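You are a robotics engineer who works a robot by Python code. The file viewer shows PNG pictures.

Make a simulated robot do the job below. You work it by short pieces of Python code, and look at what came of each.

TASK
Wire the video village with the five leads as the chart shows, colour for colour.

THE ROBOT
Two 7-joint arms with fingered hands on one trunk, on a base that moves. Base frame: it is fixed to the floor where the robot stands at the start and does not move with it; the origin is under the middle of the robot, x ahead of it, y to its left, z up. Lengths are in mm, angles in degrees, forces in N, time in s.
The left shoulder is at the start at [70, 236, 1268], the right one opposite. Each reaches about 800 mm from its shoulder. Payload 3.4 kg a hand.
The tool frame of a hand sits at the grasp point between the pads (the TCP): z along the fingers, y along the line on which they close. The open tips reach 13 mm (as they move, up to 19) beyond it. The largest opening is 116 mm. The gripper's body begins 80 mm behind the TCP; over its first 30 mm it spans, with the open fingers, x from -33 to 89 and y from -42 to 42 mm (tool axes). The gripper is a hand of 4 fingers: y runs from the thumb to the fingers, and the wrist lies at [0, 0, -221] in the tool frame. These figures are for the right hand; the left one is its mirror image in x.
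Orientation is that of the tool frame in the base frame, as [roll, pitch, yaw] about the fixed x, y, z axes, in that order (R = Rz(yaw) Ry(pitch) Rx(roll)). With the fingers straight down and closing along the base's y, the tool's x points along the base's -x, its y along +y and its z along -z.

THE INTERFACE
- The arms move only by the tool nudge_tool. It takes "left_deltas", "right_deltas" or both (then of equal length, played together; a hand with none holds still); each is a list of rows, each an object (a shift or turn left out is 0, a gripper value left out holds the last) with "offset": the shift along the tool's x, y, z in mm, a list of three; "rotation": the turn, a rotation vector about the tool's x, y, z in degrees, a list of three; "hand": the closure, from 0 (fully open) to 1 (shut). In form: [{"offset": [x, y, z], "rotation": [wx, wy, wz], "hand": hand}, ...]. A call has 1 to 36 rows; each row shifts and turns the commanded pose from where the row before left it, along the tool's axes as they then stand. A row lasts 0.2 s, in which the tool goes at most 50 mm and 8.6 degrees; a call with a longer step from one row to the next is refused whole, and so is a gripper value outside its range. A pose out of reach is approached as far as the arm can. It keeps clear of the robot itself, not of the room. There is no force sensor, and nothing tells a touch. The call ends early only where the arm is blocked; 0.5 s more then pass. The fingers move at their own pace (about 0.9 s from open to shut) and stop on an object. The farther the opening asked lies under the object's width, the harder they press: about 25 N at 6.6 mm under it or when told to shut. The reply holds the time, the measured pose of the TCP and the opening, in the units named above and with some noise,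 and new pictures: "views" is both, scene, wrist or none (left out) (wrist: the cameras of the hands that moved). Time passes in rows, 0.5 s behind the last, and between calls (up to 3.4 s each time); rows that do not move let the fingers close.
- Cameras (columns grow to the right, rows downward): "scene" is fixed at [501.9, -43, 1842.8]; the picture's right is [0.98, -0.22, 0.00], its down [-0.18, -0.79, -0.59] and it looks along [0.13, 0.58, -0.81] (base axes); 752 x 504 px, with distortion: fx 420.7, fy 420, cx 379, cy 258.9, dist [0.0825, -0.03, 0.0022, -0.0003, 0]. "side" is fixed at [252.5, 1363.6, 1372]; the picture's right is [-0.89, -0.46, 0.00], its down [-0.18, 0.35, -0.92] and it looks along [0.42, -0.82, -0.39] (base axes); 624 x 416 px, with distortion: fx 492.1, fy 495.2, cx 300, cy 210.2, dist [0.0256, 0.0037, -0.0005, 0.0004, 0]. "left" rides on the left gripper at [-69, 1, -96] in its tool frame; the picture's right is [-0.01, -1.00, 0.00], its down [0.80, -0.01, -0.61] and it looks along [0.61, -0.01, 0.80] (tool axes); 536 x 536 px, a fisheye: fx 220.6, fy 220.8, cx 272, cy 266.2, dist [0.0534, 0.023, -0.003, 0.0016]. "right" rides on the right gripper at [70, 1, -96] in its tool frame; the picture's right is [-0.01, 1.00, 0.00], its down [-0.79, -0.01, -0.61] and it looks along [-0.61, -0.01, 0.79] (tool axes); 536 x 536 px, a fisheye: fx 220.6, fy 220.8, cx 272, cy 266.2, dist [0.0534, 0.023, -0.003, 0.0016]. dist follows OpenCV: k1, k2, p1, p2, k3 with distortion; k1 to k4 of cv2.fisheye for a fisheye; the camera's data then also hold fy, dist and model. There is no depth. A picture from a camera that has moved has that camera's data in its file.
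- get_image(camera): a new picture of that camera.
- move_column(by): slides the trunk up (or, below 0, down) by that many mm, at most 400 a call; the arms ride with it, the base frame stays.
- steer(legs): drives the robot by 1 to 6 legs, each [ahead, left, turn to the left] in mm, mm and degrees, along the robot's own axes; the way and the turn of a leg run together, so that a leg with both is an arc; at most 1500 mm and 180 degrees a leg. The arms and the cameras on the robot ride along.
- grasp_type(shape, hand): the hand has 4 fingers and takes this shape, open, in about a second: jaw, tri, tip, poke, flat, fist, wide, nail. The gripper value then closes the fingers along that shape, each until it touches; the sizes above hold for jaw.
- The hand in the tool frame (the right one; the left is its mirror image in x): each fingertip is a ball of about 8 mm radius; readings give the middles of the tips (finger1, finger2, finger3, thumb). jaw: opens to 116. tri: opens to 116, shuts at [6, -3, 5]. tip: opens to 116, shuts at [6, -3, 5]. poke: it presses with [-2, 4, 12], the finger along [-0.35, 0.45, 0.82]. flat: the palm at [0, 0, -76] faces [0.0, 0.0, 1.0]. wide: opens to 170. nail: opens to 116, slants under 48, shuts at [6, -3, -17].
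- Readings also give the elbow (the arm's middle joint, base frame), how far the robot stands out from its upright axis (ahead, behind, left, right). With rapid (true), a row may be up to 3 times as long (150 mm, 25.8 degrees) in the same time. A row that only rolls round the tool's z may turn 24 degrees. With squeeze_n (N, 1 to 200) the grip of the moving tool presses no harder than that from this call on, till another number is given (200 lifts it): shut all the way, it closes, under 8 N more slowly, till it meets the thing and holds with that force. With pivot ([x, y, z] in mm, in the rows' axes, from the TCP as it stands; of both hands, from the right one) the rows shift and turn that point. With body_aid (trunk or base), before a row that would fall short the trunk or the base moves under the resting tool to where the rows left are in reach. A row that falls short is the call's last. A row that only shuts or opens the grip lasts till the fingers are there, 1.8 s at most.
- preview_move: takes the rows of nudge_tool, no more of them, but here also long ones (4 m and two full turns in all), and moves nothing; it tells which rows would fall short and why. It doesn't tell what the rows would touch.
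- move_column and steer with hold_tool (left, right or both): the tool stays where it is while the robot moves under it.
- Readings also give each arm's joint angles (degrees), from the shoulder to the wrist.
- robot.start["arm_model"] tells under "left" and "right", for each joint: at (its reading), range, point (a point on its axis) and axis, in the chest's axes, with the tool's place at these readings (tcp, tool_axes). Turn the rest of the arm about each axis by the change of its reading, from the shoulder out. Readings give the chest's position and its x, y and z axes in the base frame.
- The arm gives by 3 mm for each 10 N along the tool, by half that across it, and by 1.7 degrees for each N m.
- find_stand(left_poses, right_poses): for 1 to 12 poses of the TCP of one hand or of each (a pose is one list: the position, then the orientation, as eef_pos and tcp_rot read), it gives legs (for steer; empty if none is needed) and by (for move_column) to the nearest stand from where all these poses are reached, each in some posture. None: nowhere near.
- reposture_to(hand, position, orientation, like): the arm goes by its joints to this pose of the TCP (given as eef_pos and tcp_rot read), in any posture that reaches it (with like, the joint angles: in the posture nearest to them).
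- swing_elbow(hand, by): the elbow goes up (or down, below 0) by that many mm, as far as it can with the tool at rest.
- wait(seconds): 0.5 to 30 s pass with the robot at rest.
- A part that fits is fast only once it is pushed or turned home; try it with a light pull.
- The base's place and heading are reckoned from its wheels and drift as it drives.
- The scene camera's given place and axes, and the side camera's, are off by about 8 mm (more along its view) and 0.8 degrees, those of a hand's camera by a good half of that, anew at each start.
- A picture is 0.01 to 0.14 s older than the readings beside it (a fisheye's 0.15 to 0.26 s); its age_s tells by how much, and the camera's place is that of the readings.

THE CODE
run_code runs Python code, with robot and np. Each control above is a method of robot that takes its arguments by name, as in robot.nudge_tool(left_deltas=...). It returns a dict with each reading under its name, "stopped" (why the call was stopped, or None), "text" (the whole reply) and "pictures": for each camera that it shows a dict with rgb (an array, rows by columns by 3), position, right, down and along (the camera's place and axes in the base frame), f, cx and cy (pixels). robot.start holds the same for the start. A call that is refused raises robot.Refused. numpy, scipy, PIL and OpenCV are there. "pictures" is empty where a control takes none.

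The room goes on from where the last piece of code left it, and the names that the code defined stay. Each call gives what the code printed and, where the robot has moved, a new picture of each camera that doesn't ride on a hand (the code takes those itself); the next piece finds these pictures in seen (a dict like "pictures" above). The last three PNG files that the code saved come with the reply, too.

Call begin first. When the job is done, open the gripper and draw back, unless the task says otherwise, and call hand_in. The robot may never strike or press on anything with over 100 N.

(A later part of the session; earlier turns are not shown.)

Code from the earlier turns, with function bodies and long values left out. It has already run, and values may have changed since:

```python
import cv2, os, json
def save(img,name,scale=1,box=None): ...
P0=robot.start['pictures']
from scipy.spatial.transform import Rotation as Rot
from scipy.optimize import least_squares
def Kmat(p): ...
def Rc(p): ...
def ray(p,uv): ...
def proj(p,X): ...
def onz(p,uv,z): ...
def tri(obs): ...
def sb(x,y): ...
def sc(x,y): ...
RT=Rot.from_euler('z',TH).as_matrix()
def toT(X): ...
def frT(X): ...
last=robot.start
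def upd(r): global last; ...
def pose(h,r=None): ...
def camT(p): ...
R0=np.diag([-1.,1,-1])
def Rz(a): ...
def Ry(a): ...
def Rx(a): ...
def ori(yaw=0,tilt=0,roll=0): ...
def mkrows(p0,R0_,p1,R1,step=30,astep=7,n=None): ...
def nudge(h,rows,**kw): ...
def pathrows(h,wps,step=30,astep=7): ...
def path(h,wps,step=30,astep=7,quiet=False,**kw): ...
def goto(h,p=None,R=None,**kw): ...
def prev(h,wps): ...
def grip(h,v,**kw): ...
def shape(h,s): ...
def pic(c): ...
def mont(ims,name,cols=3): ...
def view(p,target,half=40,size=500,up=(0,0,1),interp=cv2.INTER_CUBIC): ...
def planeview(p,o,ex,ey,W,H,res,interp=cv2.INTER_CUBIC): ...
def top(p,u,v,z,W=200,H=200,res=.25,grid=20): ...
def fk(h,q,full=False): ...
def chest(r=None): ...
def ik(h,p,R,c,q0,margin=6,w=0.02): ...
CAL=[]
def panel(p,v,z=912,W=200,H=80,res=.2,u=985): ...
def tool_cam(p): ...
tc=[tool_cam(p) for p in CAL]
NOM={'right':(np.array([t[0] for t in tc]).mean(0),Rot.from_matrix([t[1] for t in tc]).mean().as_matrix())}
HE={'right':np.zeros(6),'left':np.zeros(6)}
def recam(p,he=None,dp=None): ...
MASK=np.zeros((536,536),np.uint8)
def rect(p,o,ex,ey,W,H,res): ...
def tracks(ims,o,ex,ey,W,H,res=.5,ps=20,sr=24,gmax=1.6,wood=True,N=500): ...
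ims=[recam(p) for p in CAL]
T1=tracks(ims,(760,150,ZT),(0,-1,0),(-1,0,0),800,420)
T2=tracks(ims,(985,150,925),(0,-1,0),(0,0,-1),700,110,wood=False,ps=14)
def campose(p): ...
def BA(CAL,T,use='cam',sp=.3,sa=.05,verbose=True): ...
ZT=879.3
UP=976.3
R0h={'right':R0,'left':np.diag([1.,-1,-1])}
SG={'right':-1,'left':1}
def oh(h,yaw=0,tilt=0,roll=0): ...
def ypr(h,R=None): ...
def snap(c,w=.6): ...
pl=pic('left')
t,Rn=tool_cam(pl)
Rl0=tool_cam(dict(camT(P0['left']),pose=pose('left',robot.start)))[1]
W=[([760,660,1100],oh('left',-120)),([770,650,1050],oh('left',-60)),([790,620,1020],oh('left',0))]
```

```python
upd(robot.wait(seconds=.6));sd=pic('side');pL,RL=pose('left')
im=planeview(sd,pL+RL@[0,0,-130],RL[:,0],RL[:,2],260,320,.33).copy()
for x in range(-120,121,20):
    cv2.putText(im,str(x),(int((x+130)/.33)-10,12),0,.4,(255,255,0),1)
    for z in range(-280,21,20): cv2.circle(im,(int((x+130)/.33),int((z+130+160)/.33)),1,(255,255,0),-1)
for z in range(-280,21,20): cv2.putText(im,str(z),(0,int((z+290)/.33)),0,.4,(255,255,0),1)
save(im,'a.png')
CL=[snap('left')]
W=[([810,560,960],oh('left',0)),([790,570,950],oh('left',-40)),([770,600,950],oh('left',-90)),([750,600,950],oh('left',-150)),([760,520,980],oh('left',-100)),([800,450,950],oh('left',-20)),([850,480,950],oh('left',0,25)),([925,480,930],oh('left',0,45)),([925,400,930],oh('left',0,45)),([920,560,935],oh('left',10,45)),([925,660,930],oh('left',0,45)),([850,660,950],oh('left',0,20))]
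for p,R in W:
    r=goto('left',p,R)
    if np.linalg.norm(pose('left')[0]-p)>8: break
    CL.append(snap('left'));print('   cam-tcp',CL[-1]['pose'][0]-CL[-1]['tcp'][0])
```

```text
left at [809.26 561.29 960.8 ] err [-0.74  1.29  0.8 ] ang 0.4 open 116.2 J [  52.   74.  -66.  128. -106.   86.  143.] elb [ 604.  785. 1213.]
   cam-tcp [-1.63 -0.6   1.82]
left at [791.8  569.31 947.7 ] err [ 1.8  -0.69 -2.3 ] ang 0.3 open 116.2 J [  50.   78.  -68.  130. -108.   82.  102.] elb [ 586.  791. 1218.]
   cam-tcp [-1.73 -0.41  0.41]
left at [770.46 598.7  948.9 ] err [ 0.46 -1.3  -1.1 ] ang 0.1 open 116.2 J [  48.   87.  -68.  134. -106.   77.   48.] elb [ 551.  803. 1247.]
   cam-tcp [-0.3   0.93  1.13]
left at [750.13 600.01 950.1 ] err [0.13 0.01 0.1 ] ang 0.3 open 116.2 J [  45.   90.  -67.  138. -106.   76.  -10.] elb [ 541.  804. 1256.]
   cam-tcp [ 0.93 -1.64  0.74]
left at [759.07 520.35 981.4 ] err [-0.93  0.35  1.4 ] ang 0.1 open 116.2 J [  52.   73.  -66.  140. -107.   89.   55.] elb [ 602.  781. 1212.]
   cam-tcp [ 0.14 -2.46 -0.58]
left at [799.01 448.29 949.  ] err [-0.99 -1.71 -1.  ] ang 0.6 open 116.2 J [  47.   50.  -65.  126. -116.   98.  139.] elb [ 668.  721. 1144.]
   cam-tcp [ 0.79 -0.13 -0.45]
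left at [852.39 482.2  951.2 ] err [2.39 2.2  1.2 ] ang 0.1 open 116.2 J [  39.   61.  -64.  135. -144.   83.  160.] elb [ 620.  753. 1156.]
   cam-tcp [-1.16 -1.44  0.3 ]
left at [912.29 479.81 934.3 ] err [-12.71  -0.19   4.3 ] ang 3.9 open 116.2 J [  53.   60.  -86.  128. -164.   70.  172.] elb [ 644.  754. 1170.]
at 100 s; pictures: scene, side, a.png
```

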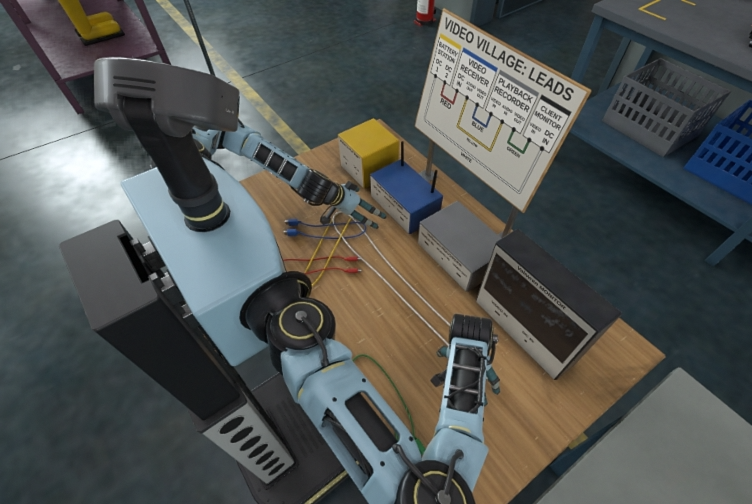

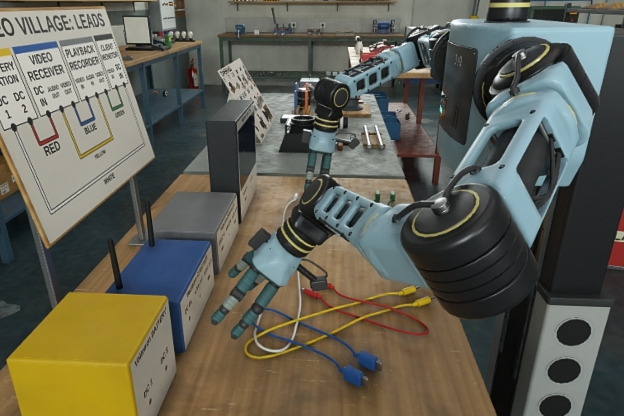

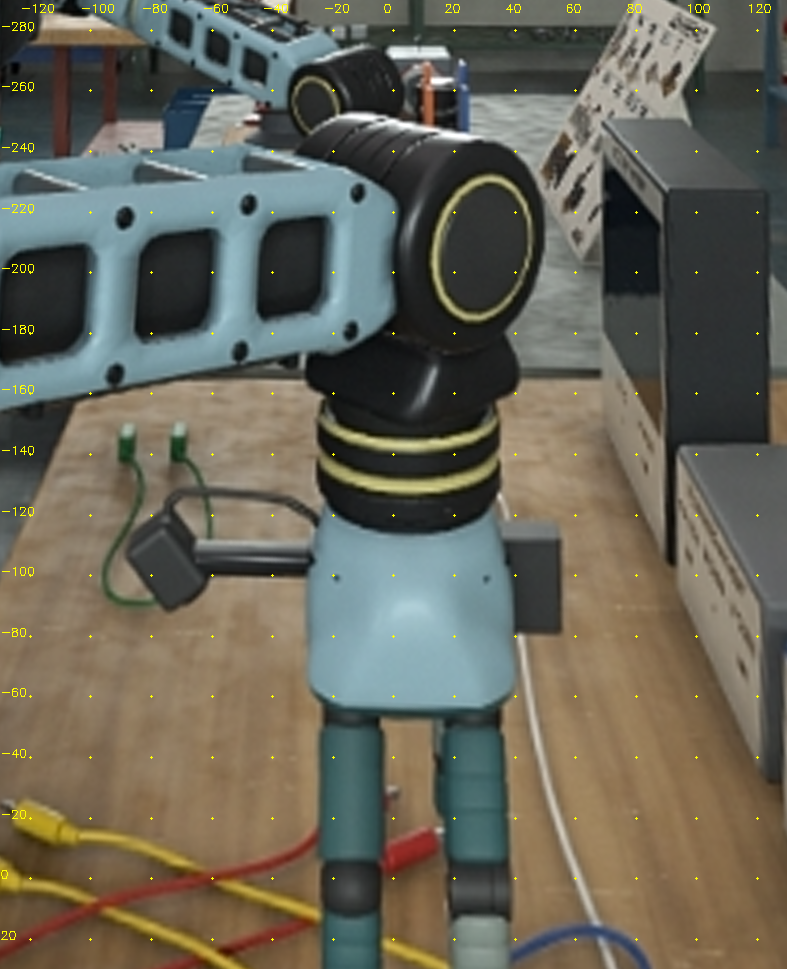

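```python
goto('left',[760,620,1050],oh('left',0,10))
goto('left',[760,640,1130],oh('left',0,10))
def eul(R): return [float(x) for x in Rot.from_matrix(RT@R).as_euler('xyz',degrees=True)]
def repost(h,p,R,like):
    r=upd(robot.reposture_to(hand=h,position=[float(x) for x in frT(p)],orientation=eul(R),like=[float(x) for x in like]))
    print(h,pose(h)[0],ypr(h),last[h+'_joint angles'],toT(last[h+'_elbow']))
q,e=ik('left',np.array([760,640,1130]),oh('left',0,10),chest()[0],np.array([60,90,-60,130,80,-95,-50]));print(q,e)
try: repost('left',[760,640,1130],oh('left',0,10),q)
except robot.Refused as ex: print(ex)
```

```text
left at [ 818.83  567.63 1005.5 ] err [ 58.83 -52.37 -44.5 ] ang 11.5 open 116.2 J [  61.   88.  -75.  144. -121.   71.  151.] elb [ 550.  802. 1257.]
left at [ 815.13  574.98 1019.3 ] err [  55.13  -65.02 -110.7 ] ang 10.1 open 116.2 J [  62.   91.  -73.  144. -116.   72.  148.] elb [ 539.  806. 1265.]
[ 72.34 104.18 -55.73 138.   101.33 -90.77 -54.17] 5.947923180379174
left [ 760.84  641.01 1130.8 ] [-0.02 10.1  -0.1 ] [72.6, 107.2, -55.8, 141.2, 100.9, -88.7, -53.4] [ 461.76  798.9  1304.2 ]
at 107 s; pictures: scene, side
```

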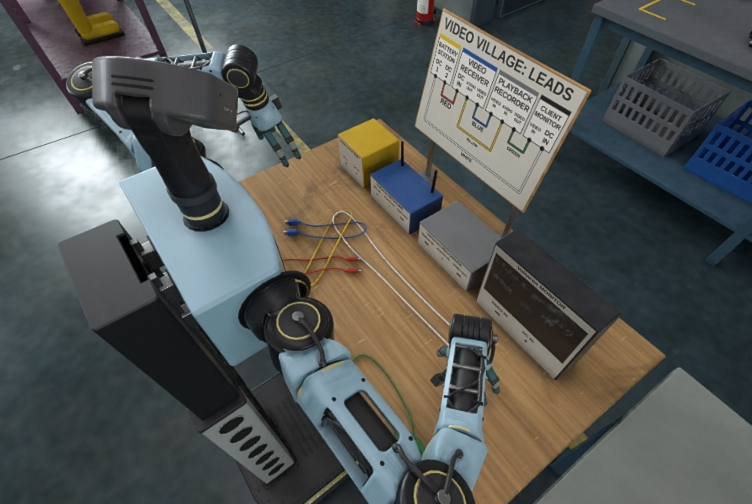

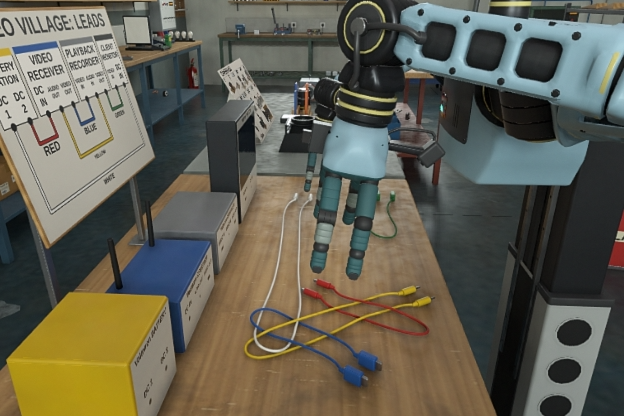

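```python
class Short(Exception): pass
def go(h,p=None,R=None,tol=6,**kw): return gop(h,[(p,R)],tol=tol,**kw)
def gop(h,wps,tol=6,check=True,**kw):
    rows,p,R=pathrows(h,wps,kw.get('step',30),kw.get('astep',7))
    if check:
        rr=pathrows(h,wps,60,20)[0]
        if len(rr)<=36:
            t=robot.preview_move(**{h+'_deltas':rr})['text']
            if not t.startswith('every row'): raise Short(t)
    r=path(h,wps,**kw)
    if np.linalg.norm(pose(h)[0]-p)>tol or r['stopped']: raise Short(r['text'][:400])
    return r
W=[([830,600,1030],oh('left',0,10)),([850,500,960],oh('left',0,25)),([925,480,930],oh('left',0,45)),([925,400,930],oh('left',0,45)),([920,560,935],oh('left',10,45)),([925,660,930],oh('left',0,45)),([850,660,950],oh('left',0,20)),([800,640,940],oh('left',50,0)),([740,640,940],oh('left',100,0))]
for p,R in W:
    r=go('left',p,R)
    CL.append(snap('left'));print('   cam-tcp',CL[-1]['pose'][0]-CL[-1]['tcp'][0])
```

```text
left at [ 828.26  597.75 1029.4 ] err [-1.74 -2.25 -0.6 ] ang 0.3 open 116.3 J [ 60.  86. -64. 133.  78. -82. -42.] elb [ 560.  802. 1256.]
   cam-tcp [-1.73 -0.71  1.14]
left at [852.32 497.79 959.8 ] err [ 2.32 -2.21 -0.2 ] ang 0.4 open 116.3 J [ 50.  66. -74. 136.  40. -78. -18.] elb [ 622.  769. 1192.]
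   cam-tcp [-1.97 -2.85 -0.7 ]
left at [923.28 482.61 926.5 ] err [-1.72  2.61 -3.5 ] ang 0.1 open 116.3 J [ 43.  59. -78. 126.   8. -68.  -9.] elb [ 632.  748. 1154.]
   cam-tcp [-1.77 -0.37  0.44]
left at [923.21 402.23 932.5 ] err [-1.79  2.23  2.5 ] ang 0.1 open 116.3 J [ 45.  42. -80. 121.   7. -80.  -8.] elb [ 678.  693. 1119.]
   cam-tcp [-1.3  -1.26  0.21]
left at [923.43 558.59 939.2 ] err [ 3.43 -1.41  4.2 ] ang 0.3 open 116.3 J [ 41.  68. -74. 127.  11. -67.  -4.] elb [ 607.  773. 1180.]
   cam-tcp [ 0.81 -0.52 -1.14]
left at [922.75 659.31 924.7 ] err [-2.25 -0.69 -5.3 ] ang 0.6 open 116.3 J [ 38.  87. -74. 120.  16. -34. -14.] elb [ 548.  800. 1242.]
   cam-tcp [-1.96 -1.08  1.69]
left at [851.37 658.02 954.1 ] err [ 1.37 -1.98  4.1 ] ang 0.6 open 116.3 J [ 44.  93. -67. 127.  63. -56. -47.] elb [ 532.  809. 1267.]
   cam-tcp [-2.63 -1.75 -1.08]
left at [799.5  642.61 935.7 ] err [-0.5   2.61 -4.3 ] ang 0.2 open 116.3 J [ 44.  86. -64. 123.  76. -74.  -2.] elb [ 555.  802. 1246.]
   cam-tcp [-0.33 -2.07  1.78]
left at [741.03 640.47 941.1 ] err [1.03 0.47 1.1 ] ang 0.2 open 116.3 J [ 40.  98. -66. 135.  75. -68.  52.] elb [ 517.  807. 1286.]
   cam-tcp [-0.71 -2.88  0.06]
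at 126 s; pictures: scene, side
```

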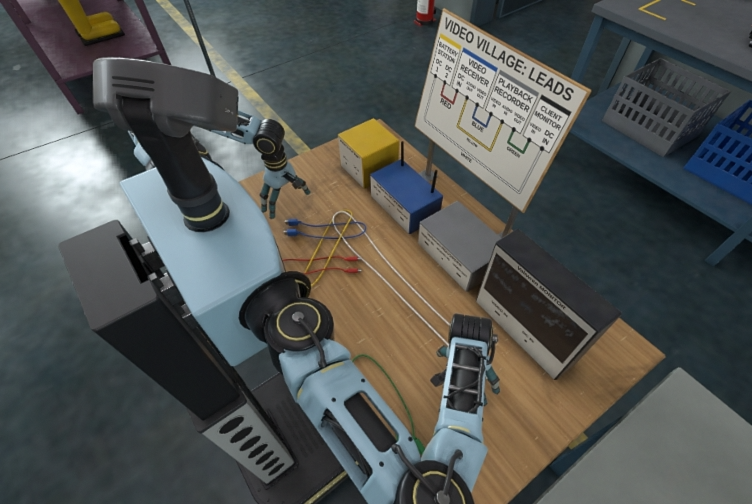

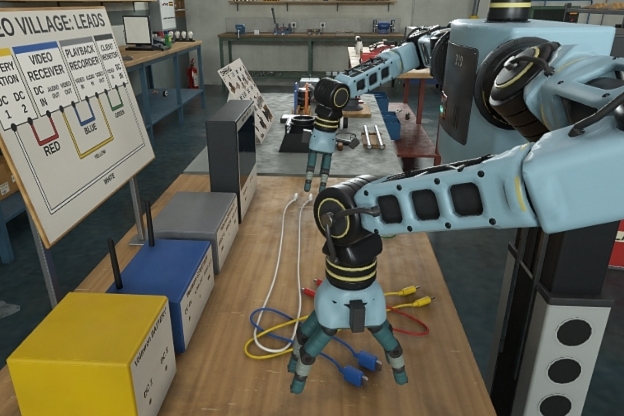

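```python
CLr=[dict(p,pose=p['tcp']) for p in CL]
T1=tracks(CL,(760,560,ZT),(0,-1,0),(-1,0,0),560,420)
T2=tracks(CL,(UP,540,925),(0,-1,0),(0,0,-1),500,110,wood=False,ps=14)
print(len(T1),len(T2),np.bincount([b for X,ob in T1+T2 for b,_ in ob]))
for use in('cam','tcp'):
    he,dp,X=BA(CLr,T1+T2,use,sp=.6,sa=.15)
    print(np.percentile(X[:len(T1),2],[25,50,75]),np.percentile(X[len(T1):,0],[25,50,75]))
    if use=='cam': print(dp);heL=he
mont([panel(CL[10],490,917,u=UP),panel(CL[11],400,917,u=UP),panel(CL[13],660,917,u=UP),panel(CL[12],570,917,u=UP)],'a.png',2)
mont([view(CL[i],(715,585,889),50,600) for i in (3,4,5,15,16,2)],'b.png',3)
```

```text
277 33 [172 125 135 148  63 130  47  55 128  59  28  19  43  48 123 134  98]
cam he [ 2.19 -4.43 -1.05  0.32  0.58 -0.31] sd [0.25 0.23 0.52 0.05 0.06 0.1 ] med px 0.08484202103169637 dp rms [0.53 0.54 0.5  0.07 0.07 0.07]
[879.96 880.12 880.4 ] [978.62 979.62 981.59]
[[-0.2  -0.45  0.1   0.08 -0.    0.06]
 [-0.41 -0.28 -0.62 -0.07  0.17 -0.04]
 [ 0.49 -0.29 -0.12 -0.04  0.12 -0.05]
 [ 0.01 -0.5   0.46 -0.08  0.06 -0.1 ]
 [-0.15 -0.36 -0.38  0.01  0.02  0.14]
 [-0.08  1.22  0.66  0.14  0.02  0.01]
 [-0.3  -0.05  1.05 -0.08  0.01  0.02]
 [-0.1  -0.15 -0.4   0.05 -0.01 -0.07]
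 [ 0.06  0.18 -0.64 -0.03 -0.03 -0.01]
 [ 0.75  1.1  -0.35  0.05 -0.06  0.02]
 [-0.27 -0.45  0.31 -0.03  0.01  0.13]
 [ 0.12 -0.49  0.2   0.07 -0.01 -0.03]
 [-1.51 -0.42 -0.25  0.04 -0.09 -0.03]
 [ 0.9  -0.46 -0.3   0.13 -0.11  0.15]
 [ 0.53  0.73  0.78  0.06 -0.02  0.04]
 [ 0.13  0.39 -0.63 -0.03 -0.    0.07]
 [-0.39 -0.09 -0.02 -0.03 -0.07 -0.04]]
tcp he [ 1.24 -4.92 -1.39  0.3   0.6  -0.19] sd [0.25 0.23 0.52 0.05 0.06 0.1 ] med px 0.08640404332801867 dp rms [0.57 0.52 0.71 0.06 0.08 0.08]
[879.77 879.94 880.2 ] [979.09 980.16 981.72]
at 126 s; pictures: a.png, b.png
```

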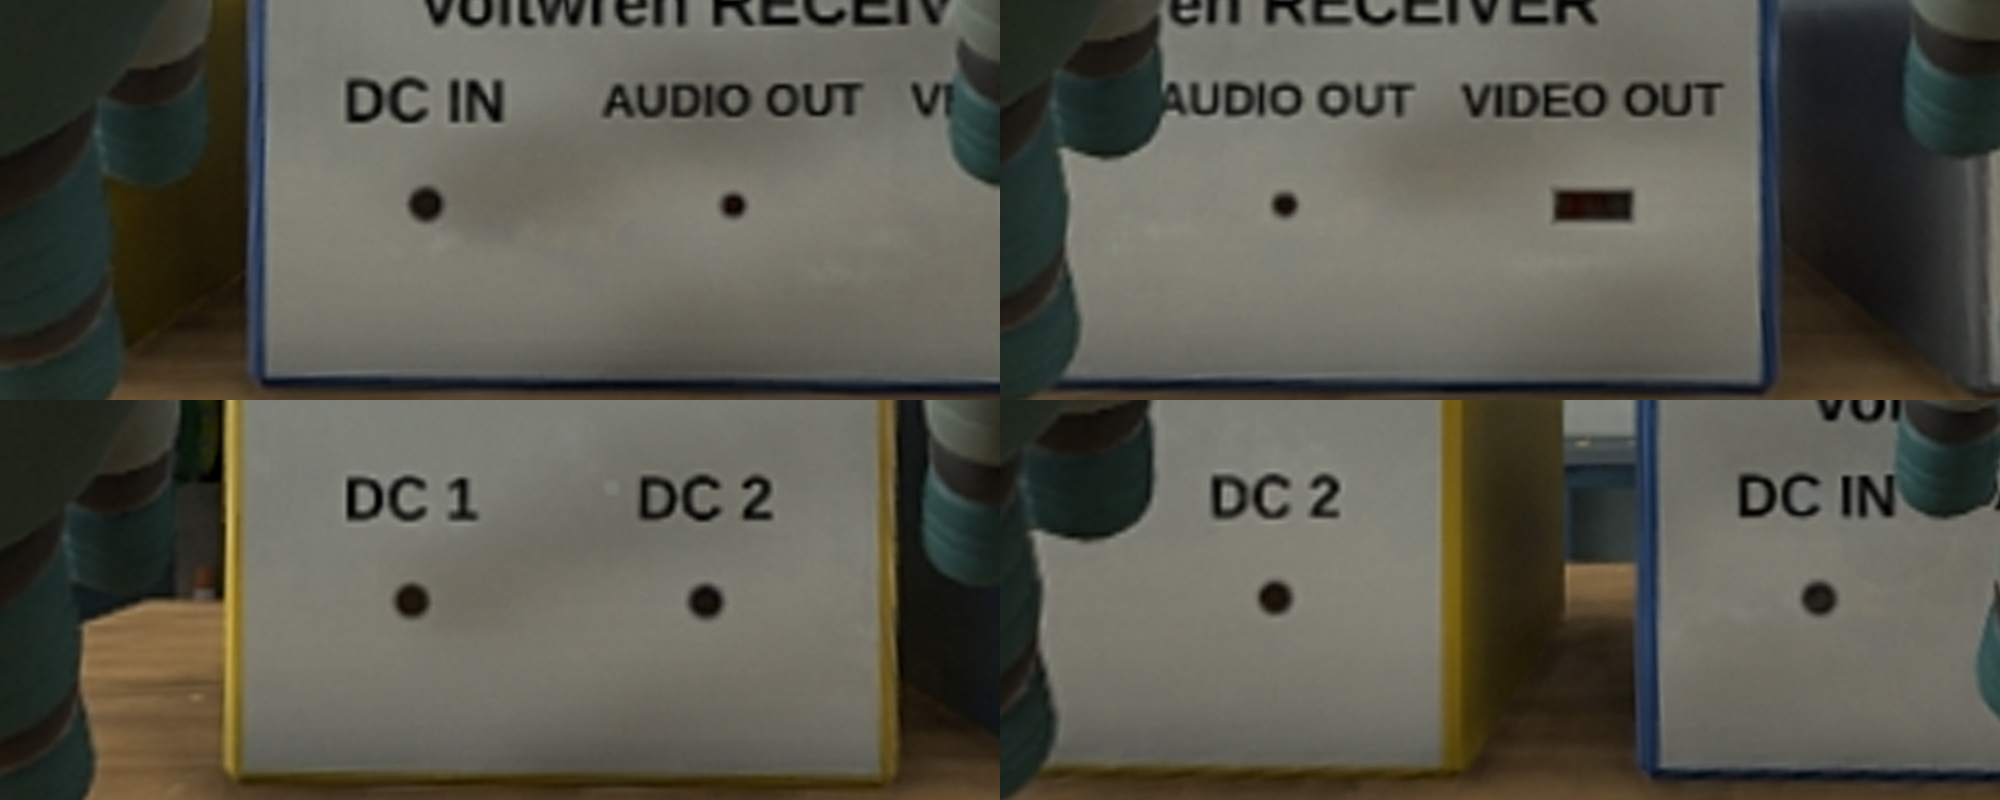

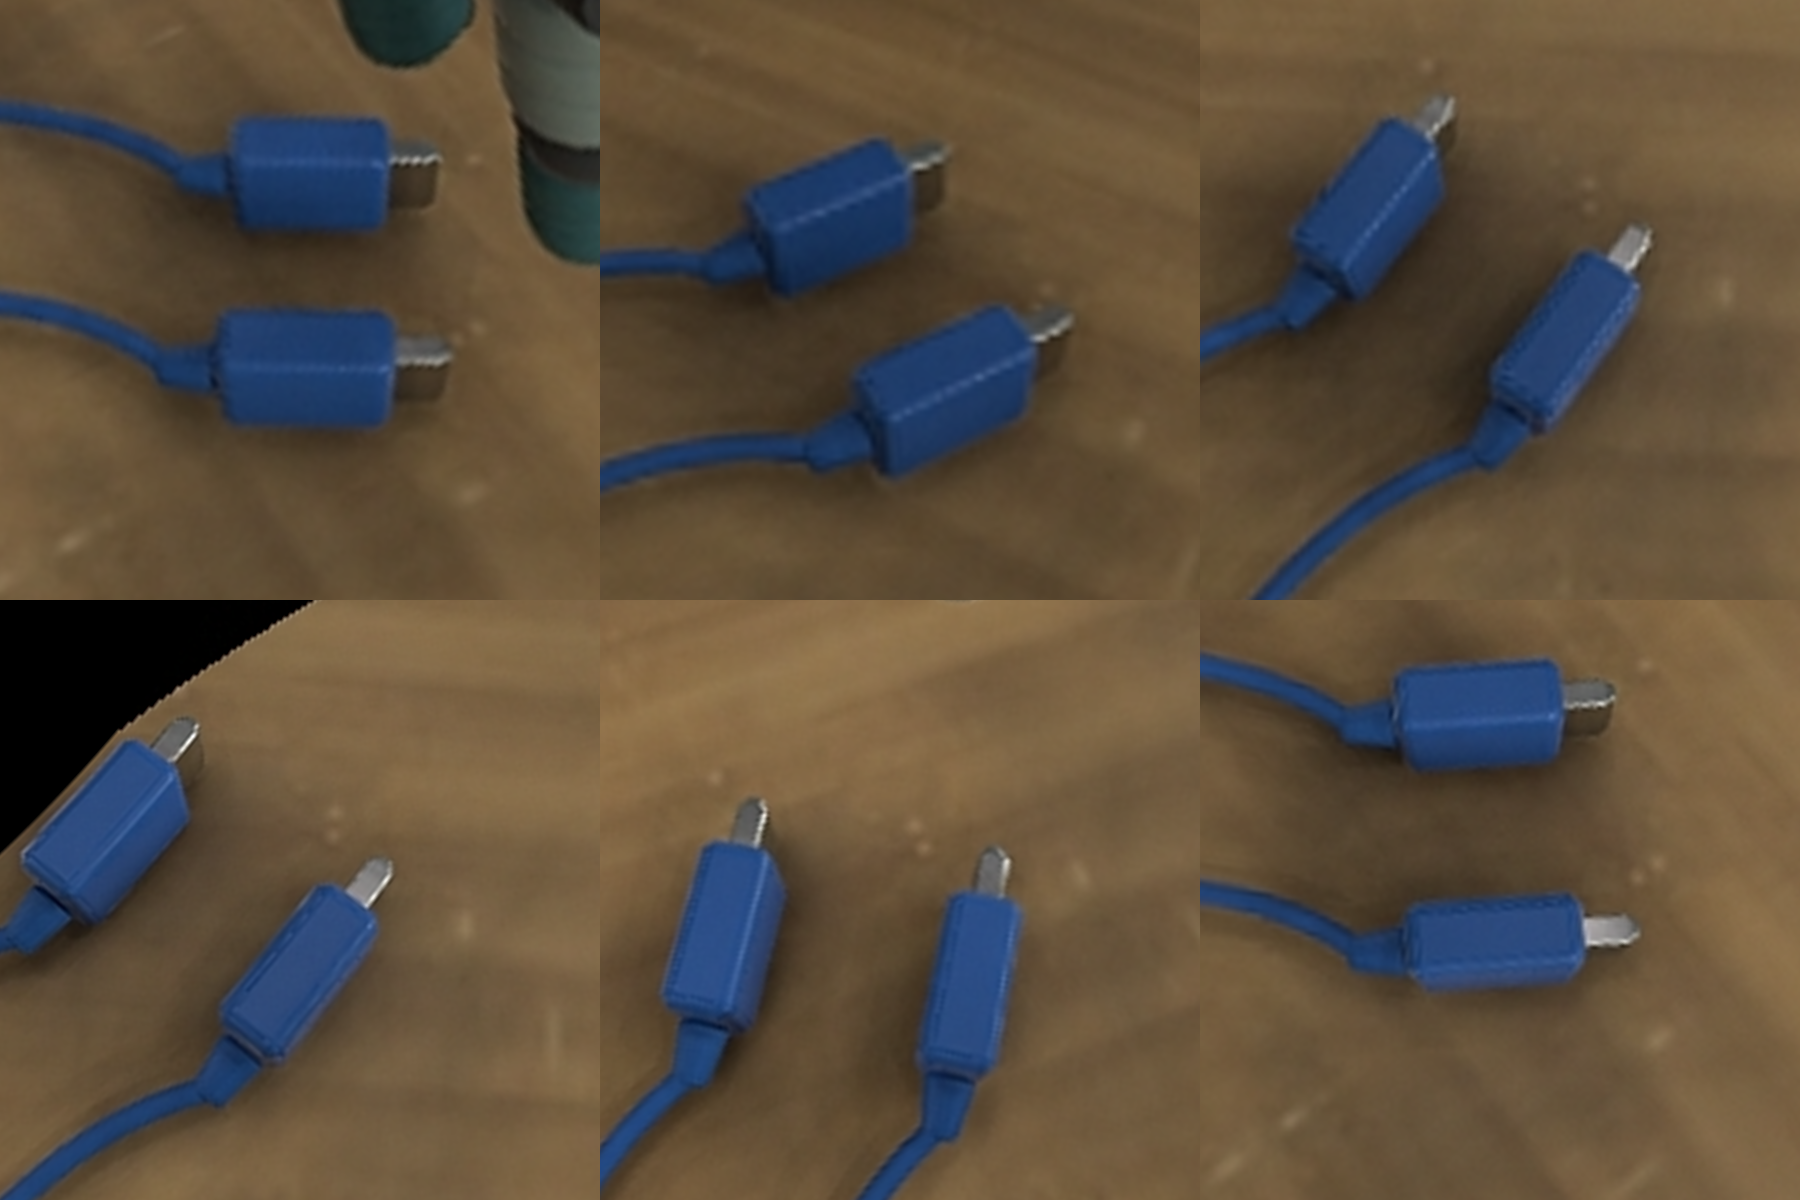

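```python
HEc={'left':heL.copy(),'right':np.array([0,2.8,-.37,-.11,.12,-.04])};HE['left']=np.array([1.24,-4.92,-1.39,.3,.6,-.19]);HE['right']=np.array([.1,2.2,.17,-.17,.03,-.02])
def toolcam(h):
    t,Rn=NOM[h];he=HE[h];return t+he[:3],Rot.from_rotvec(he[3:6],degrees=True).as_matrix()@Rn
def fuse(raw):
    h=raw['name'];a=recam(dict(raw,pose=campose(raw)),HEc[h]);b=recam(raw,HE[h])
    M=Rot.from_matrix([Rc(a),Rc(b)]).mean().as_matrix();q=dict(raw);q['position']=(a['position']+b['position'])/2
    q['right'],q['down'],q['along']=M.T;t,Rn=toolcam(h);R=M@Rn.T;q['pose']=(q['position']-R@t,R);q['raw']=raw
    return q
def snap(c,w=.6):
    if w: upd(robot.wait(seconds=w))
    p=pic(c)
    return fuse(p) if c in('left','right') else p
def intool(p):
    q=dict(p);t,Rn=toolcam(p['name']);q['position']=t;q['right'],q['down'],q['along']=Rn.T;return q
go('left',[830,560,1000],oh('left',0));pa=snap('left')
go('left',[900,520,990],oh('left',0));pb=snap('left')
mont([top(pb,860,520,ZT+3,200,200,.25),top(pa,740,470,ZT+3,360,360,.45,40)],'a.png')
go('left',[850,620,1050],oh('left',0))
CR=[]
W=[([850,-90,940],oh('right',-30,0)),([845,-120,935],oh('right',-90,0)),([800,-120,960],oh('right',-130,0)),([700,-140,945],oh('right',-90,0)),([720,-100,960],oh('right',-30,0)),([760,-80,950],oh('right',20,0)),([800,-20,945],oh('right',70,0)),([820,0,960],oh('right',0,20)),([900,0,940],oh('right',0,10)),([925,50,930],oh('right',0,45)),([915,140,930],oh('right',-15,40)),([900,200,940],oh('right',10,10)),([820,120,980],oh('right',0,0,15))]
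for p,R in W:
    try: r=go('right',p,R,quiet=True)
    except Short as ex: print('skip',p,ex);continue
    CR.append(snap('right'))
Cr=[p['raw'] for p in CR]
T1=tracks(CR,(780,0,ZT),(0,-1,0),(-1,0,0),560,400)
T2=tracks(CR,(UP,50,925),(0,-1,0),(0,0,-1),500,110,wood=False,ps=14)
print(len(T1),len(T2),np.bincount([b for X,ob in T1+T2 for b,_ in ob]))
res={}
for use in('cam','tcp'):
    he,dp,X=BA(Cr,T1+T2,use,sp=.6,sa=.15);res[use]=he
    print(np.percentile(X[:len(T1),2],[25,50,75]),np.percentile(X[len(T1):,0],[25,50,75]))
```

```text
left at [ 831.56  560.54 1001.2 ] err [1.56 0.54 1.2 ] ang 0.3 open 116.3 J [ 58.  71. -64. 124.  79. -91. -39.] elb [ 616.  777. 1218.]
left at [898.91 519.93 990.9 ] err [-1.09 -0.07  0.9 ] ang 0.1 open 116.3 J [ 61.  54. -66. 107.  74. -95. -40.] elb [ 679.  734. 1194.]
left at [ 852.13  620.7  1052.1 ] err [2.13 0.7  2.1 ] ang 0.1 open 116.3 J [ 61.  76. -58. 117.  86. -96. -50.] elb [ 600.  786. 1243.]
right at [723.12 -98.64 960.7 ] err [3.12 1.36 0.7 ] ang 0.3 open 115.3 J [ 77. 107. -98. 134.  78. -73. -32.] elb [ 459. -208. 1280.]
276 25 [111  84 108 123 127 145 121 104  53  30  36  34  72]
cam he [-0.16  2.93 -0.72  0.01  0.01 -0.22] sd [0.26 0.27 0.67 0.06 0.06 0.1 ] med px 0.1062596295935494 dp rms [0.46 0.47 0.49 0.06 0.06 0.05]
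[880.51 880.88 881.1 ] [970.65 971.64 973.26]
tcp he [-0.31  2.61  0.86 -0.07 -0.07 -0.17] sd [0.26 0.27 0.67 0.06 0.06 0.1 ] med px 0.10788319733242396 dp rms [0.48 0.62 0.57 0.05 0.06 0.08]
[879.82 879.98 880.12] [970.72 972.33 974.08]
at 165 s; pictures: scene, side, a.png
```

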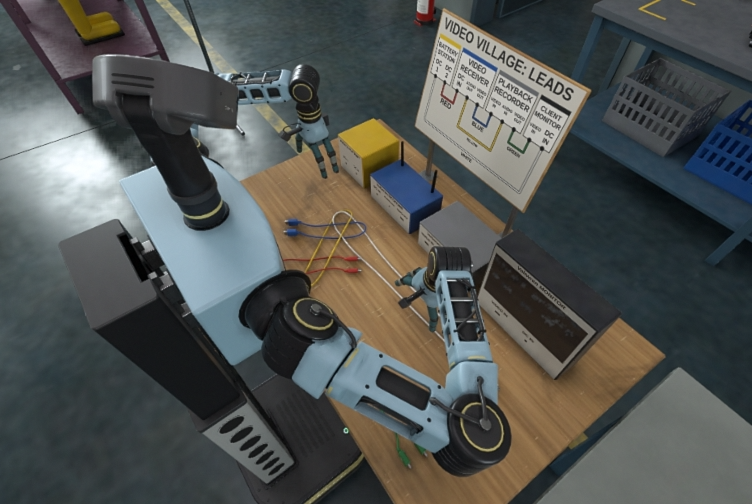

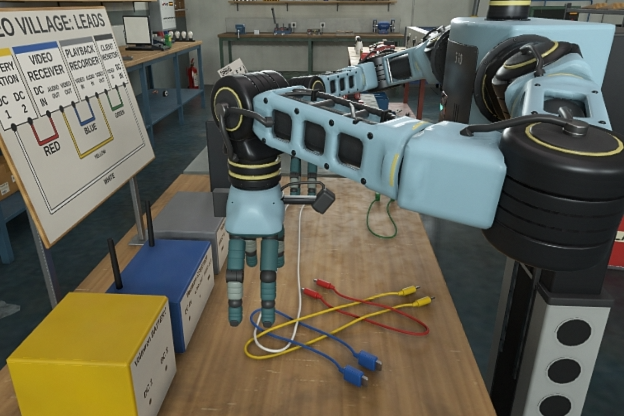

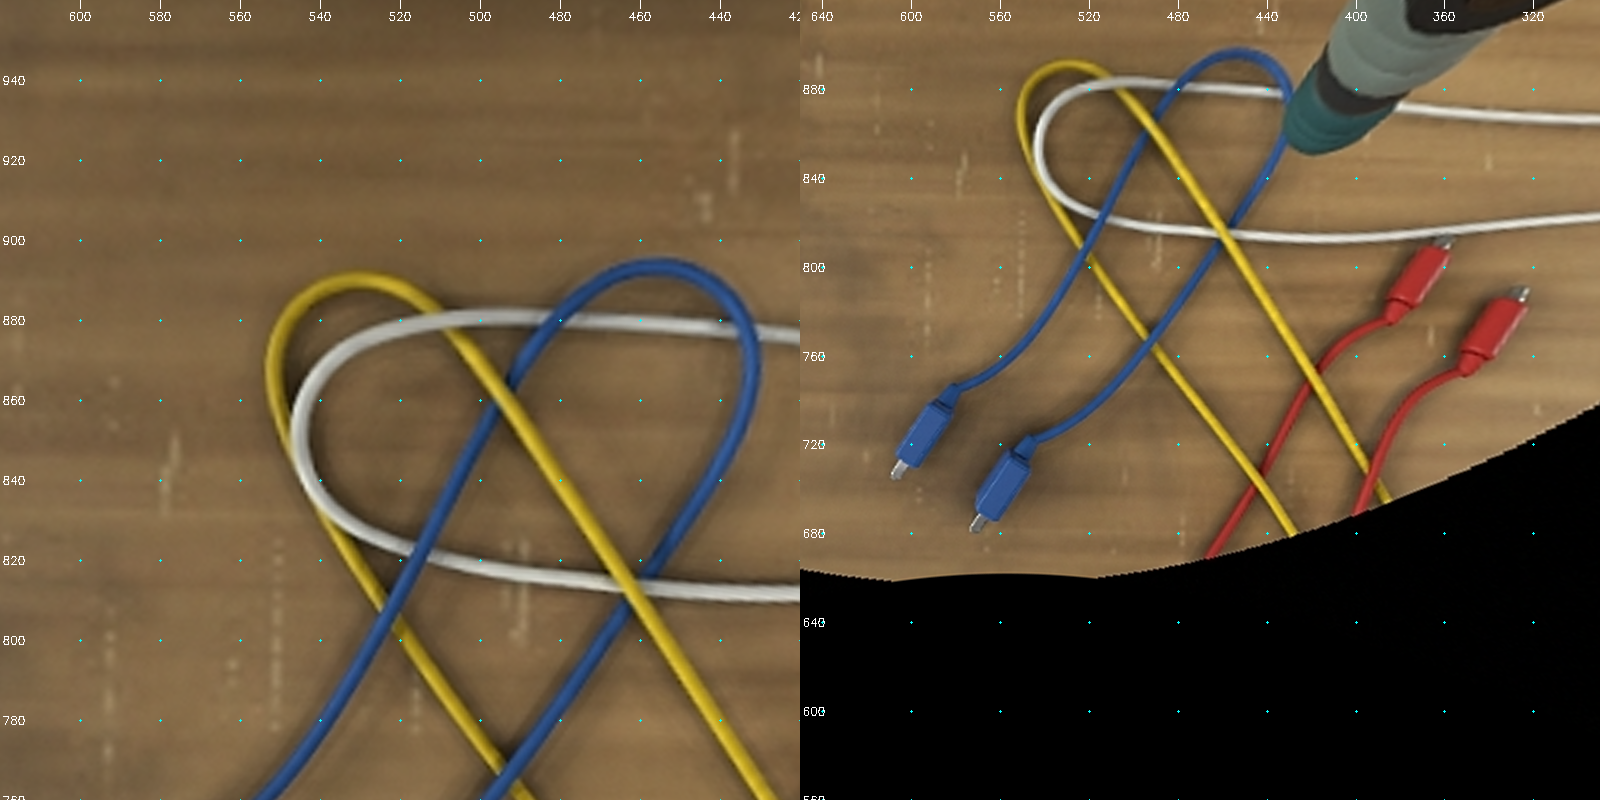

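```python
HEc['right']=(res['cam']*2+HEc['right'])/3;HE['right']=(res['tcp']*2+HE['right'])/3;ZT=880.
CR=[fuse(p['raw']) for p in CR];CL=[fuse(p) for p in CLr];CA=[fuse(p) for p in CAL]
def findsock(p,X,kind,win=7,dbg=False):
    """dark blob centroid on the panel plane near X; returns pixel"""
    res=.2;W=2*win+(17 if kind=='h' else 8);H=2*win+8
    im=planeview(p,X,(0,-1,0),(0,0,-1),W,H,res,cv2.INTER_LINEAR);g=im.astype(np.float32).mean(2)
    bg=np.percentile(g,70);lo=np.percentile(g,1.5)
    n,lab,st,ce=cv2.connectedComponentsWithStats((g<(bg+lo)/2).astype(np.uint8))
    A={'h':100,'d':36,'a':19}[kind];best=None
    for i in range(1,n):
        x,y,w,hh,a=st[i]
        if x==0 or y==0 or x+w>=g.shape[1] or y+hh>=g.shape[0]: continue
        if .6<a*res*res/A<1.6: best=i
    if best is None: return None
    m=cv2.dilate((lab==best).astype(np.uint8),np.ones((9,9),np.uint8))>0
    w=np.clip((bg*.9-g)/(bg*.9-lo*1.3),0,1)*m;j,i=np.meshgrid(np.arange(g.shape[1]),np.arange(g.shape[0]))
    Y=np.array(X,float)+np.array([0,-((w*j).sum()/w.sum()*res-W/2),-((w*i).sum()/w.sum()*res-H/2)])
    if dbg: print(st[best,2:4]*res)
    return proj(p,Y)
SK={'dc1':(683,'d'),'dc2':(623,'d'),'rdc':(510,'d'),'rau':(449,'a'),'rvo':(387,'h'),'pvi':(273,'h'),'pau':(206,'a'),'pvo':(140,'h'),'mvi':(2,'h'),'mdc':(-85,'d')}
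SOCK={}
for k,(v,kind) in SK.items():
    X=np.array([972+v*.014,v,918]);ob=[]
    for p in CR+CL+CA+[pa,pb]:
        d=X-p['position'];uv=proj(p,X)
        if np.linalg.norm(d)>330 or d[0]/np.linalg.norm(d)<.5 or not(0<uv[0]<535 and 0<uv[1]<535) or not MASK[int(uv[1]),int(uv[0])]: continue
        uv=findsock(p,X,kind)
        if uv is not None: ob.append((p,uv))
    if len(ob)>1: SOCK[k],e=tri(ob);print(k,SOCK[k],e.round(1))
    else: print(k,len(ob))
mont([view(CR[i],(835,-105,886),45,600) for i in (0,1,2)]+[view(CR[3],(610,-110,890),55,600),view(CA[1],(785,350,886),45,600),view(CA[2],(785,350,886),45,600)],'a.png',3)
```

```text
dc1 [983.85 684.66 919.27] [0.9 0.4 0.2 0.4 0.6]
dc2 [981.84 624.35 919.82] [0.1 0.7 0.4 0.5 0.5 0.8 0.7 0.7 0.4 0.9]
rdc [979.09 511.61 920.59] [0.6 0.5 1.1 0.3 0.  0.6 0.7 1.1 0.4 0.3 1.4 1.  0.1]
rau [978.46 449.6  920.19] [0.4 0.4 0.7 0.3 0.9 0.7 0.6 0.7 1.9 3.4 1.8 0.1]
rvo [977.62 388.03 920.09] [0.7 1.1 0.3 1.  0.9 0.2 1.8 1.7 2.8 0.5 0.7]
pvi [975.91 275.64 920.03] [0.4 0.8 0.4 0.8 0.4 1.  0.6 0.5 1.8 1.9 1.  1.4]
pau [974.49 210.34 920.16] [0.5 0.4 0.3 1.  0.5 0.3 0.1 0.4 0.4 1.7 2.6 0.6 1.9 1.3]
pvo [973.27 145.05 920.08] [1.  1.  0.3 0.6 1.7 0.4 2.2]
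mvi [970.58   5.36 919.94] [0.4 0.5 0.7 0.1 0.3 0.3 0.6]
mdc [969.8  -84.34 919.71] [0.2 0.5 0.5 0.6 0.3 0.4 0.7]
at 165 s; pictures: a.png
```

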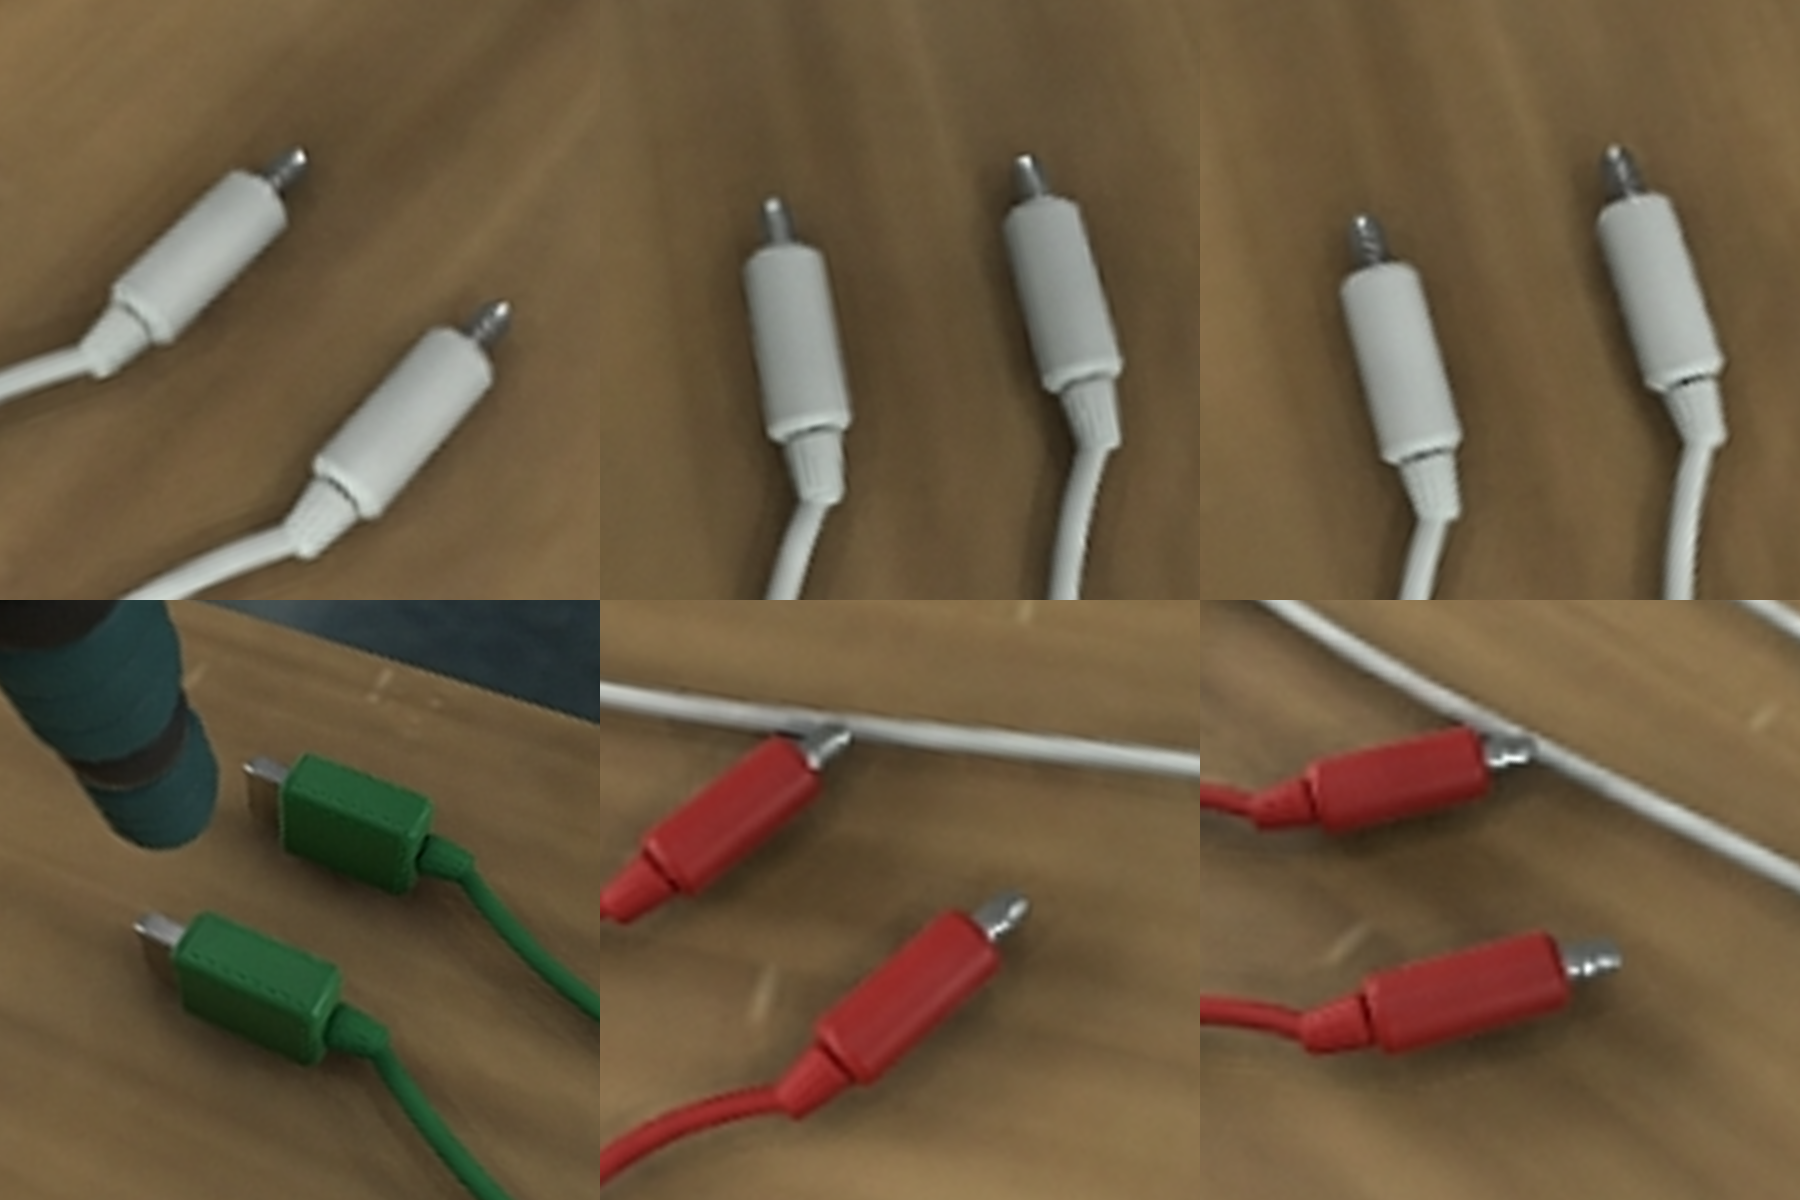

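```python
PYAW=-1.03
DIM={'red':dict(L=30,w=12,h=12,box=True,tip=9.5,tw=5.5,th=5.5,b=1.5),'white':dict(L=30,w=12,h=12,box=False,tip=9.5,tw=5.5,th=5.5,b=1),
'yellow':dict(L=28,w=12,h=12,box=False,tip=14,tw=3.5,th=3.5,b=1),'blue':dict(L=28,w=20,h=11,box=True,tip=9,tw=14,th=4.5,b=1.5),'green':dict(L=28,w=20,h=11,box=True,tip=9,tw=14,th=4.5,b=1.5)}
# plug frame: origin at the middle of the body's front face, x toward the tip
def bodypts(d):
    L,w,h,b=d['L'],d['w']/2,d['h']/2,d['b'];P=[]
    if d['box']:
        for x,sx in((0,-1),(-L,1)):
            for sy in(-1,1):
                for sz in(-1,1):
                    P+=[(x,sy*(w-b),sz*(h-b)),(x+sx*b,sy*w,sz*(h-b)),(x+sx*b,sy*(w-b),sz*h)]
    else:
        for x,r in((0,w-b),(-b,w),(-L+b,w),(-L,w-b)):
            P+=[(x,r*np.cos(a),r*np.sin(a)) for a in np.arange(24)*np.pi/12]
    return np.array(P,float)
def tippts(d):
    P=[]
    for x,s in((0,0),(d['tip']-2,0),(d['tip'],1.3)):
        if d['tw']>d['th']: P+=[(x,sy*(d['tw']/2-s*.5),sz*(d['th']/2-s)) for sy in(-1,1) for sz in(-1,1)]
        else: P+=[(x,(d['tw']/2-s)*np.cos(a),(d['tw']/2-s)*np.sin(a)) for a in np.arange(12)*np.pi/6]
    return np.array(P,float)
def PR(x): return Rz(x[3])@Ry(-x[4])@Rx(x[5])   # x=[u,v,z,yaw,pitch(up),roll]
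def PX(x,P): return np.array(P,float)@PR(x).T+x[:3]
def score(rgb,col):
    f=rgb.astype(np.float32)+4;s=f.sum(-1);r,g,b=f[...,0]/s,f[...,1]/s,f[...,2]/s
    if col=='red': return (r-g-.10)/.26
    if col=='yellow': return ((r+g)/2-b-.17)/.22
    if col=='blue': return (b-r+.13)/.42
    if col=='green': return (g-(r+b)/2-.01)/.27
    if col=='white': return (b-r+.2)/.17
def fingermask(rgb):
    f=rgb.astype(np.float32)+4;s=f.sum(-1);r,g,b=f[...,0]/s,f[...,1]/s,f[...,2]/s
    return ((g-r>.06)&(b-r>.06)&(np.abs(g-b)<.07))|(s<75)
from scipy.ndimage import map_coordinates
from scipy.spatial import ConvexHull
def edges(q,x,col,d,rng):
    P=bodypts(d);uv=proj(q,PX(x,P));hv=ConvexHull(uv).vertices;cen=uv.mean(0)
    mm=q['f']/np.linalg.norm(x[:3]-q['position']);out=[];ts=np.linspace(-rng,rng,41)*mm
    rel=proj(q,PX(x,[(-d['L']+1,0,0),(-d['L']-10,0,0)]))
    for a,b in zip(hv,np.roll(hv,-1)):
        e=uv[b]-uv[a];l=np.linalg.norm(e)
        if l<.3*mm: continue
        n=np.array([e[1],-e[0]])/l
        if n@(uv[a]-cen)<0: n=-n
        k=max(1,int(round(l/mm)))
        for s in (np.arange(k)+.5)/k:
            m=uv[a]+s*e
            t=np.clip((m-rel[0])@(rel[1]-rel[0])/np.sum((rel[1]-rel[0])**2),0,1)
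            if np.linalg.norm(m-rel[0]-t*(rel[1]-rel[0]))<4.6*mm: continue
            pts=m+ts[:,None]*n;c=[pts[:,1],pts[:,0]]
            if map_coordinates(q['fm'],c,order=1).max()>.3: continue
            sc=map_coordinates(q['sc'],c,order=1)
            if sc[:4].mean()<.62 or sc[-4:].mean()>.42: continue
            rg=np.array([map_coordinates(q['fl'][...,ch],c,order=1) for ch in range(3)]).T
            i0=np.argmax(sc<.5);lo=max(0,i0-int(1.2/rng*20));hi=min(40,i0+int(1.2/rng*20))
            dv=rg[lo]-rg[hi];al=(rg-rg[hi])@dv/(dv@dv+1e-6)
            for i in range(lo,hi):
                if al[i]>=.5>al[i+1]:
                    out.append((P[a]+s*(P[b]-P[a]),n,m+n*(ts[i]+(ts[i+1]-ts[i])*(al[i]-.5)/(al[i]-al[i+1])),mm,min(1,l/mm/k)));break
    return out
def prep(p,x,col,half=32,size=320):
    q=view(p,PX(x,(-12,0,0)),half,size,up=(0,0,1) if abs(ray(p,proj(p,x[:3]))[2])<.95 else PR(x)[:,0]);q['sc']=score(q['rgb'],col);q['fm']=fingermask(q['rgb']).astype(np.float32);q['fl']=q['rgb'].astype(np.float32)
    return q
def fitplug(ps,x0,col,sig=(10,10,.1,20,.1,.1),d=None,rngs=(5,4,3,2,1.6,1.6),verbose=True):
    d=d or DIM[col];x0=np.array(x0,float);x=x0.copy();qs=[prep(p,x,col) for p in ps];sig=np.array(sig,float)
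    for rng in rngs:
        E=[edges(q,x,col,d,rng) for q in qs]
        def f(y):
            r=[(y-x0)/sig*.3]
            for q,e in zip(qs,E):
                if e: r.append(((proj(q,PX(y,[a[0] for a in e]))-np.array([a[2] for a in e]))*np.array([a[1] for a in e])).sum(1)/e[0][3]*np.sqrt([a[4] for a in e]))
            return np.concatenate(r)
        s=least_squares(f,x,loss='soft_l1',f_scale=.25*rng/1.6);x=s.x
    if verbose: print(col,'fit',x,'n',[len(e) for e in E],'rms %.2f mean %.2f'%(np.sqrt(np.mean(s.fun[6:]**2)),np.mean(s.fun[6:])))
    return x
def overlay(p,x,col,half=32,size=420,extra=(),d=None,target=None,up=None):
    d=d or DIM[col]
    q=view(p,PX(x,(-10,0,0)) if target is None else target,half,size,up=up if up is not None else ((0,0,1) if abs(ray(p,proj(p,x[:3]))[2])<.95 else PR(x)[:,0]));im=q['rgb'].copy()
    for P in(bodypts(d),tippts(d)):
        uv=proj(q,PX(x,P));hv=uv[ConvexHull(uv).vertices]
        for a,b in zip(hv,np.roll(hv,-1,0)):
            for s in np.arange(0,1,6/max(6,np.linalg.norm(b-a))): cv2.circle(im,tuple(int(round(v)) for v in a+s*(b-a)),0,(0,255,255),-1)
    for X in extra: cv2.drawMarker(im,tuple(int(round(v)) for v in proj(q,X)),(255,0,255),cv2.MARKER_CROSS,9,1)
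    return im
def pinch_tcp(h,X,R): return np.array(X,float)-R@np.array([19*SG[h],0,4.8])
go('right',[800,60,1000],oh('right',0),quiet=True)
go('left',[800,420,1000],oh('left',-35),quiet=True)
go('left',[790,330,950],oh('left',-35));p1=snap('left')
go('left',[760,350,925],oh('left',-35));p2=snap('left')
mont([top(p1,770,345,ZT+6,120,120,.25),top(p2,770,345,ZT+6,120,120,.25)],'a.png')
```

```text
right at [799.72  63.6  999.5 ] err [-0.28  3.6  -0.5 ] ang 0.2 open 115.3 J [ 61.  69. -70. 131.  77. -92. -30.] elb [ 619. -189. 1220.]
left at [795.95 421.09 999.7 ] err [-4.05  1.09 -0.3 ] ang 0.5 open 116.3 J [  59.   46.  -70.  128.   72. -100.  -48.] elb [ 699.  705. 1174.]
left at [789.59 326.55 949.4 ] err [-0.41 -3.45 -0.6 ] ang 0.2 open 116.3 J [ 58.  26. -79. 116.  63. -98. -40.] elb [ 731.  626. 1142.]
left at [759.87 352.13 923.9 ] err [-0.13  2.13 -1.1 ] ang 0.3 open 116.3 J [ 54.  33. -82. 123.  58. -96. -38.] elb [ 718.  656. 1135.]
at 171 s; pictures: scene, side, a.png
```

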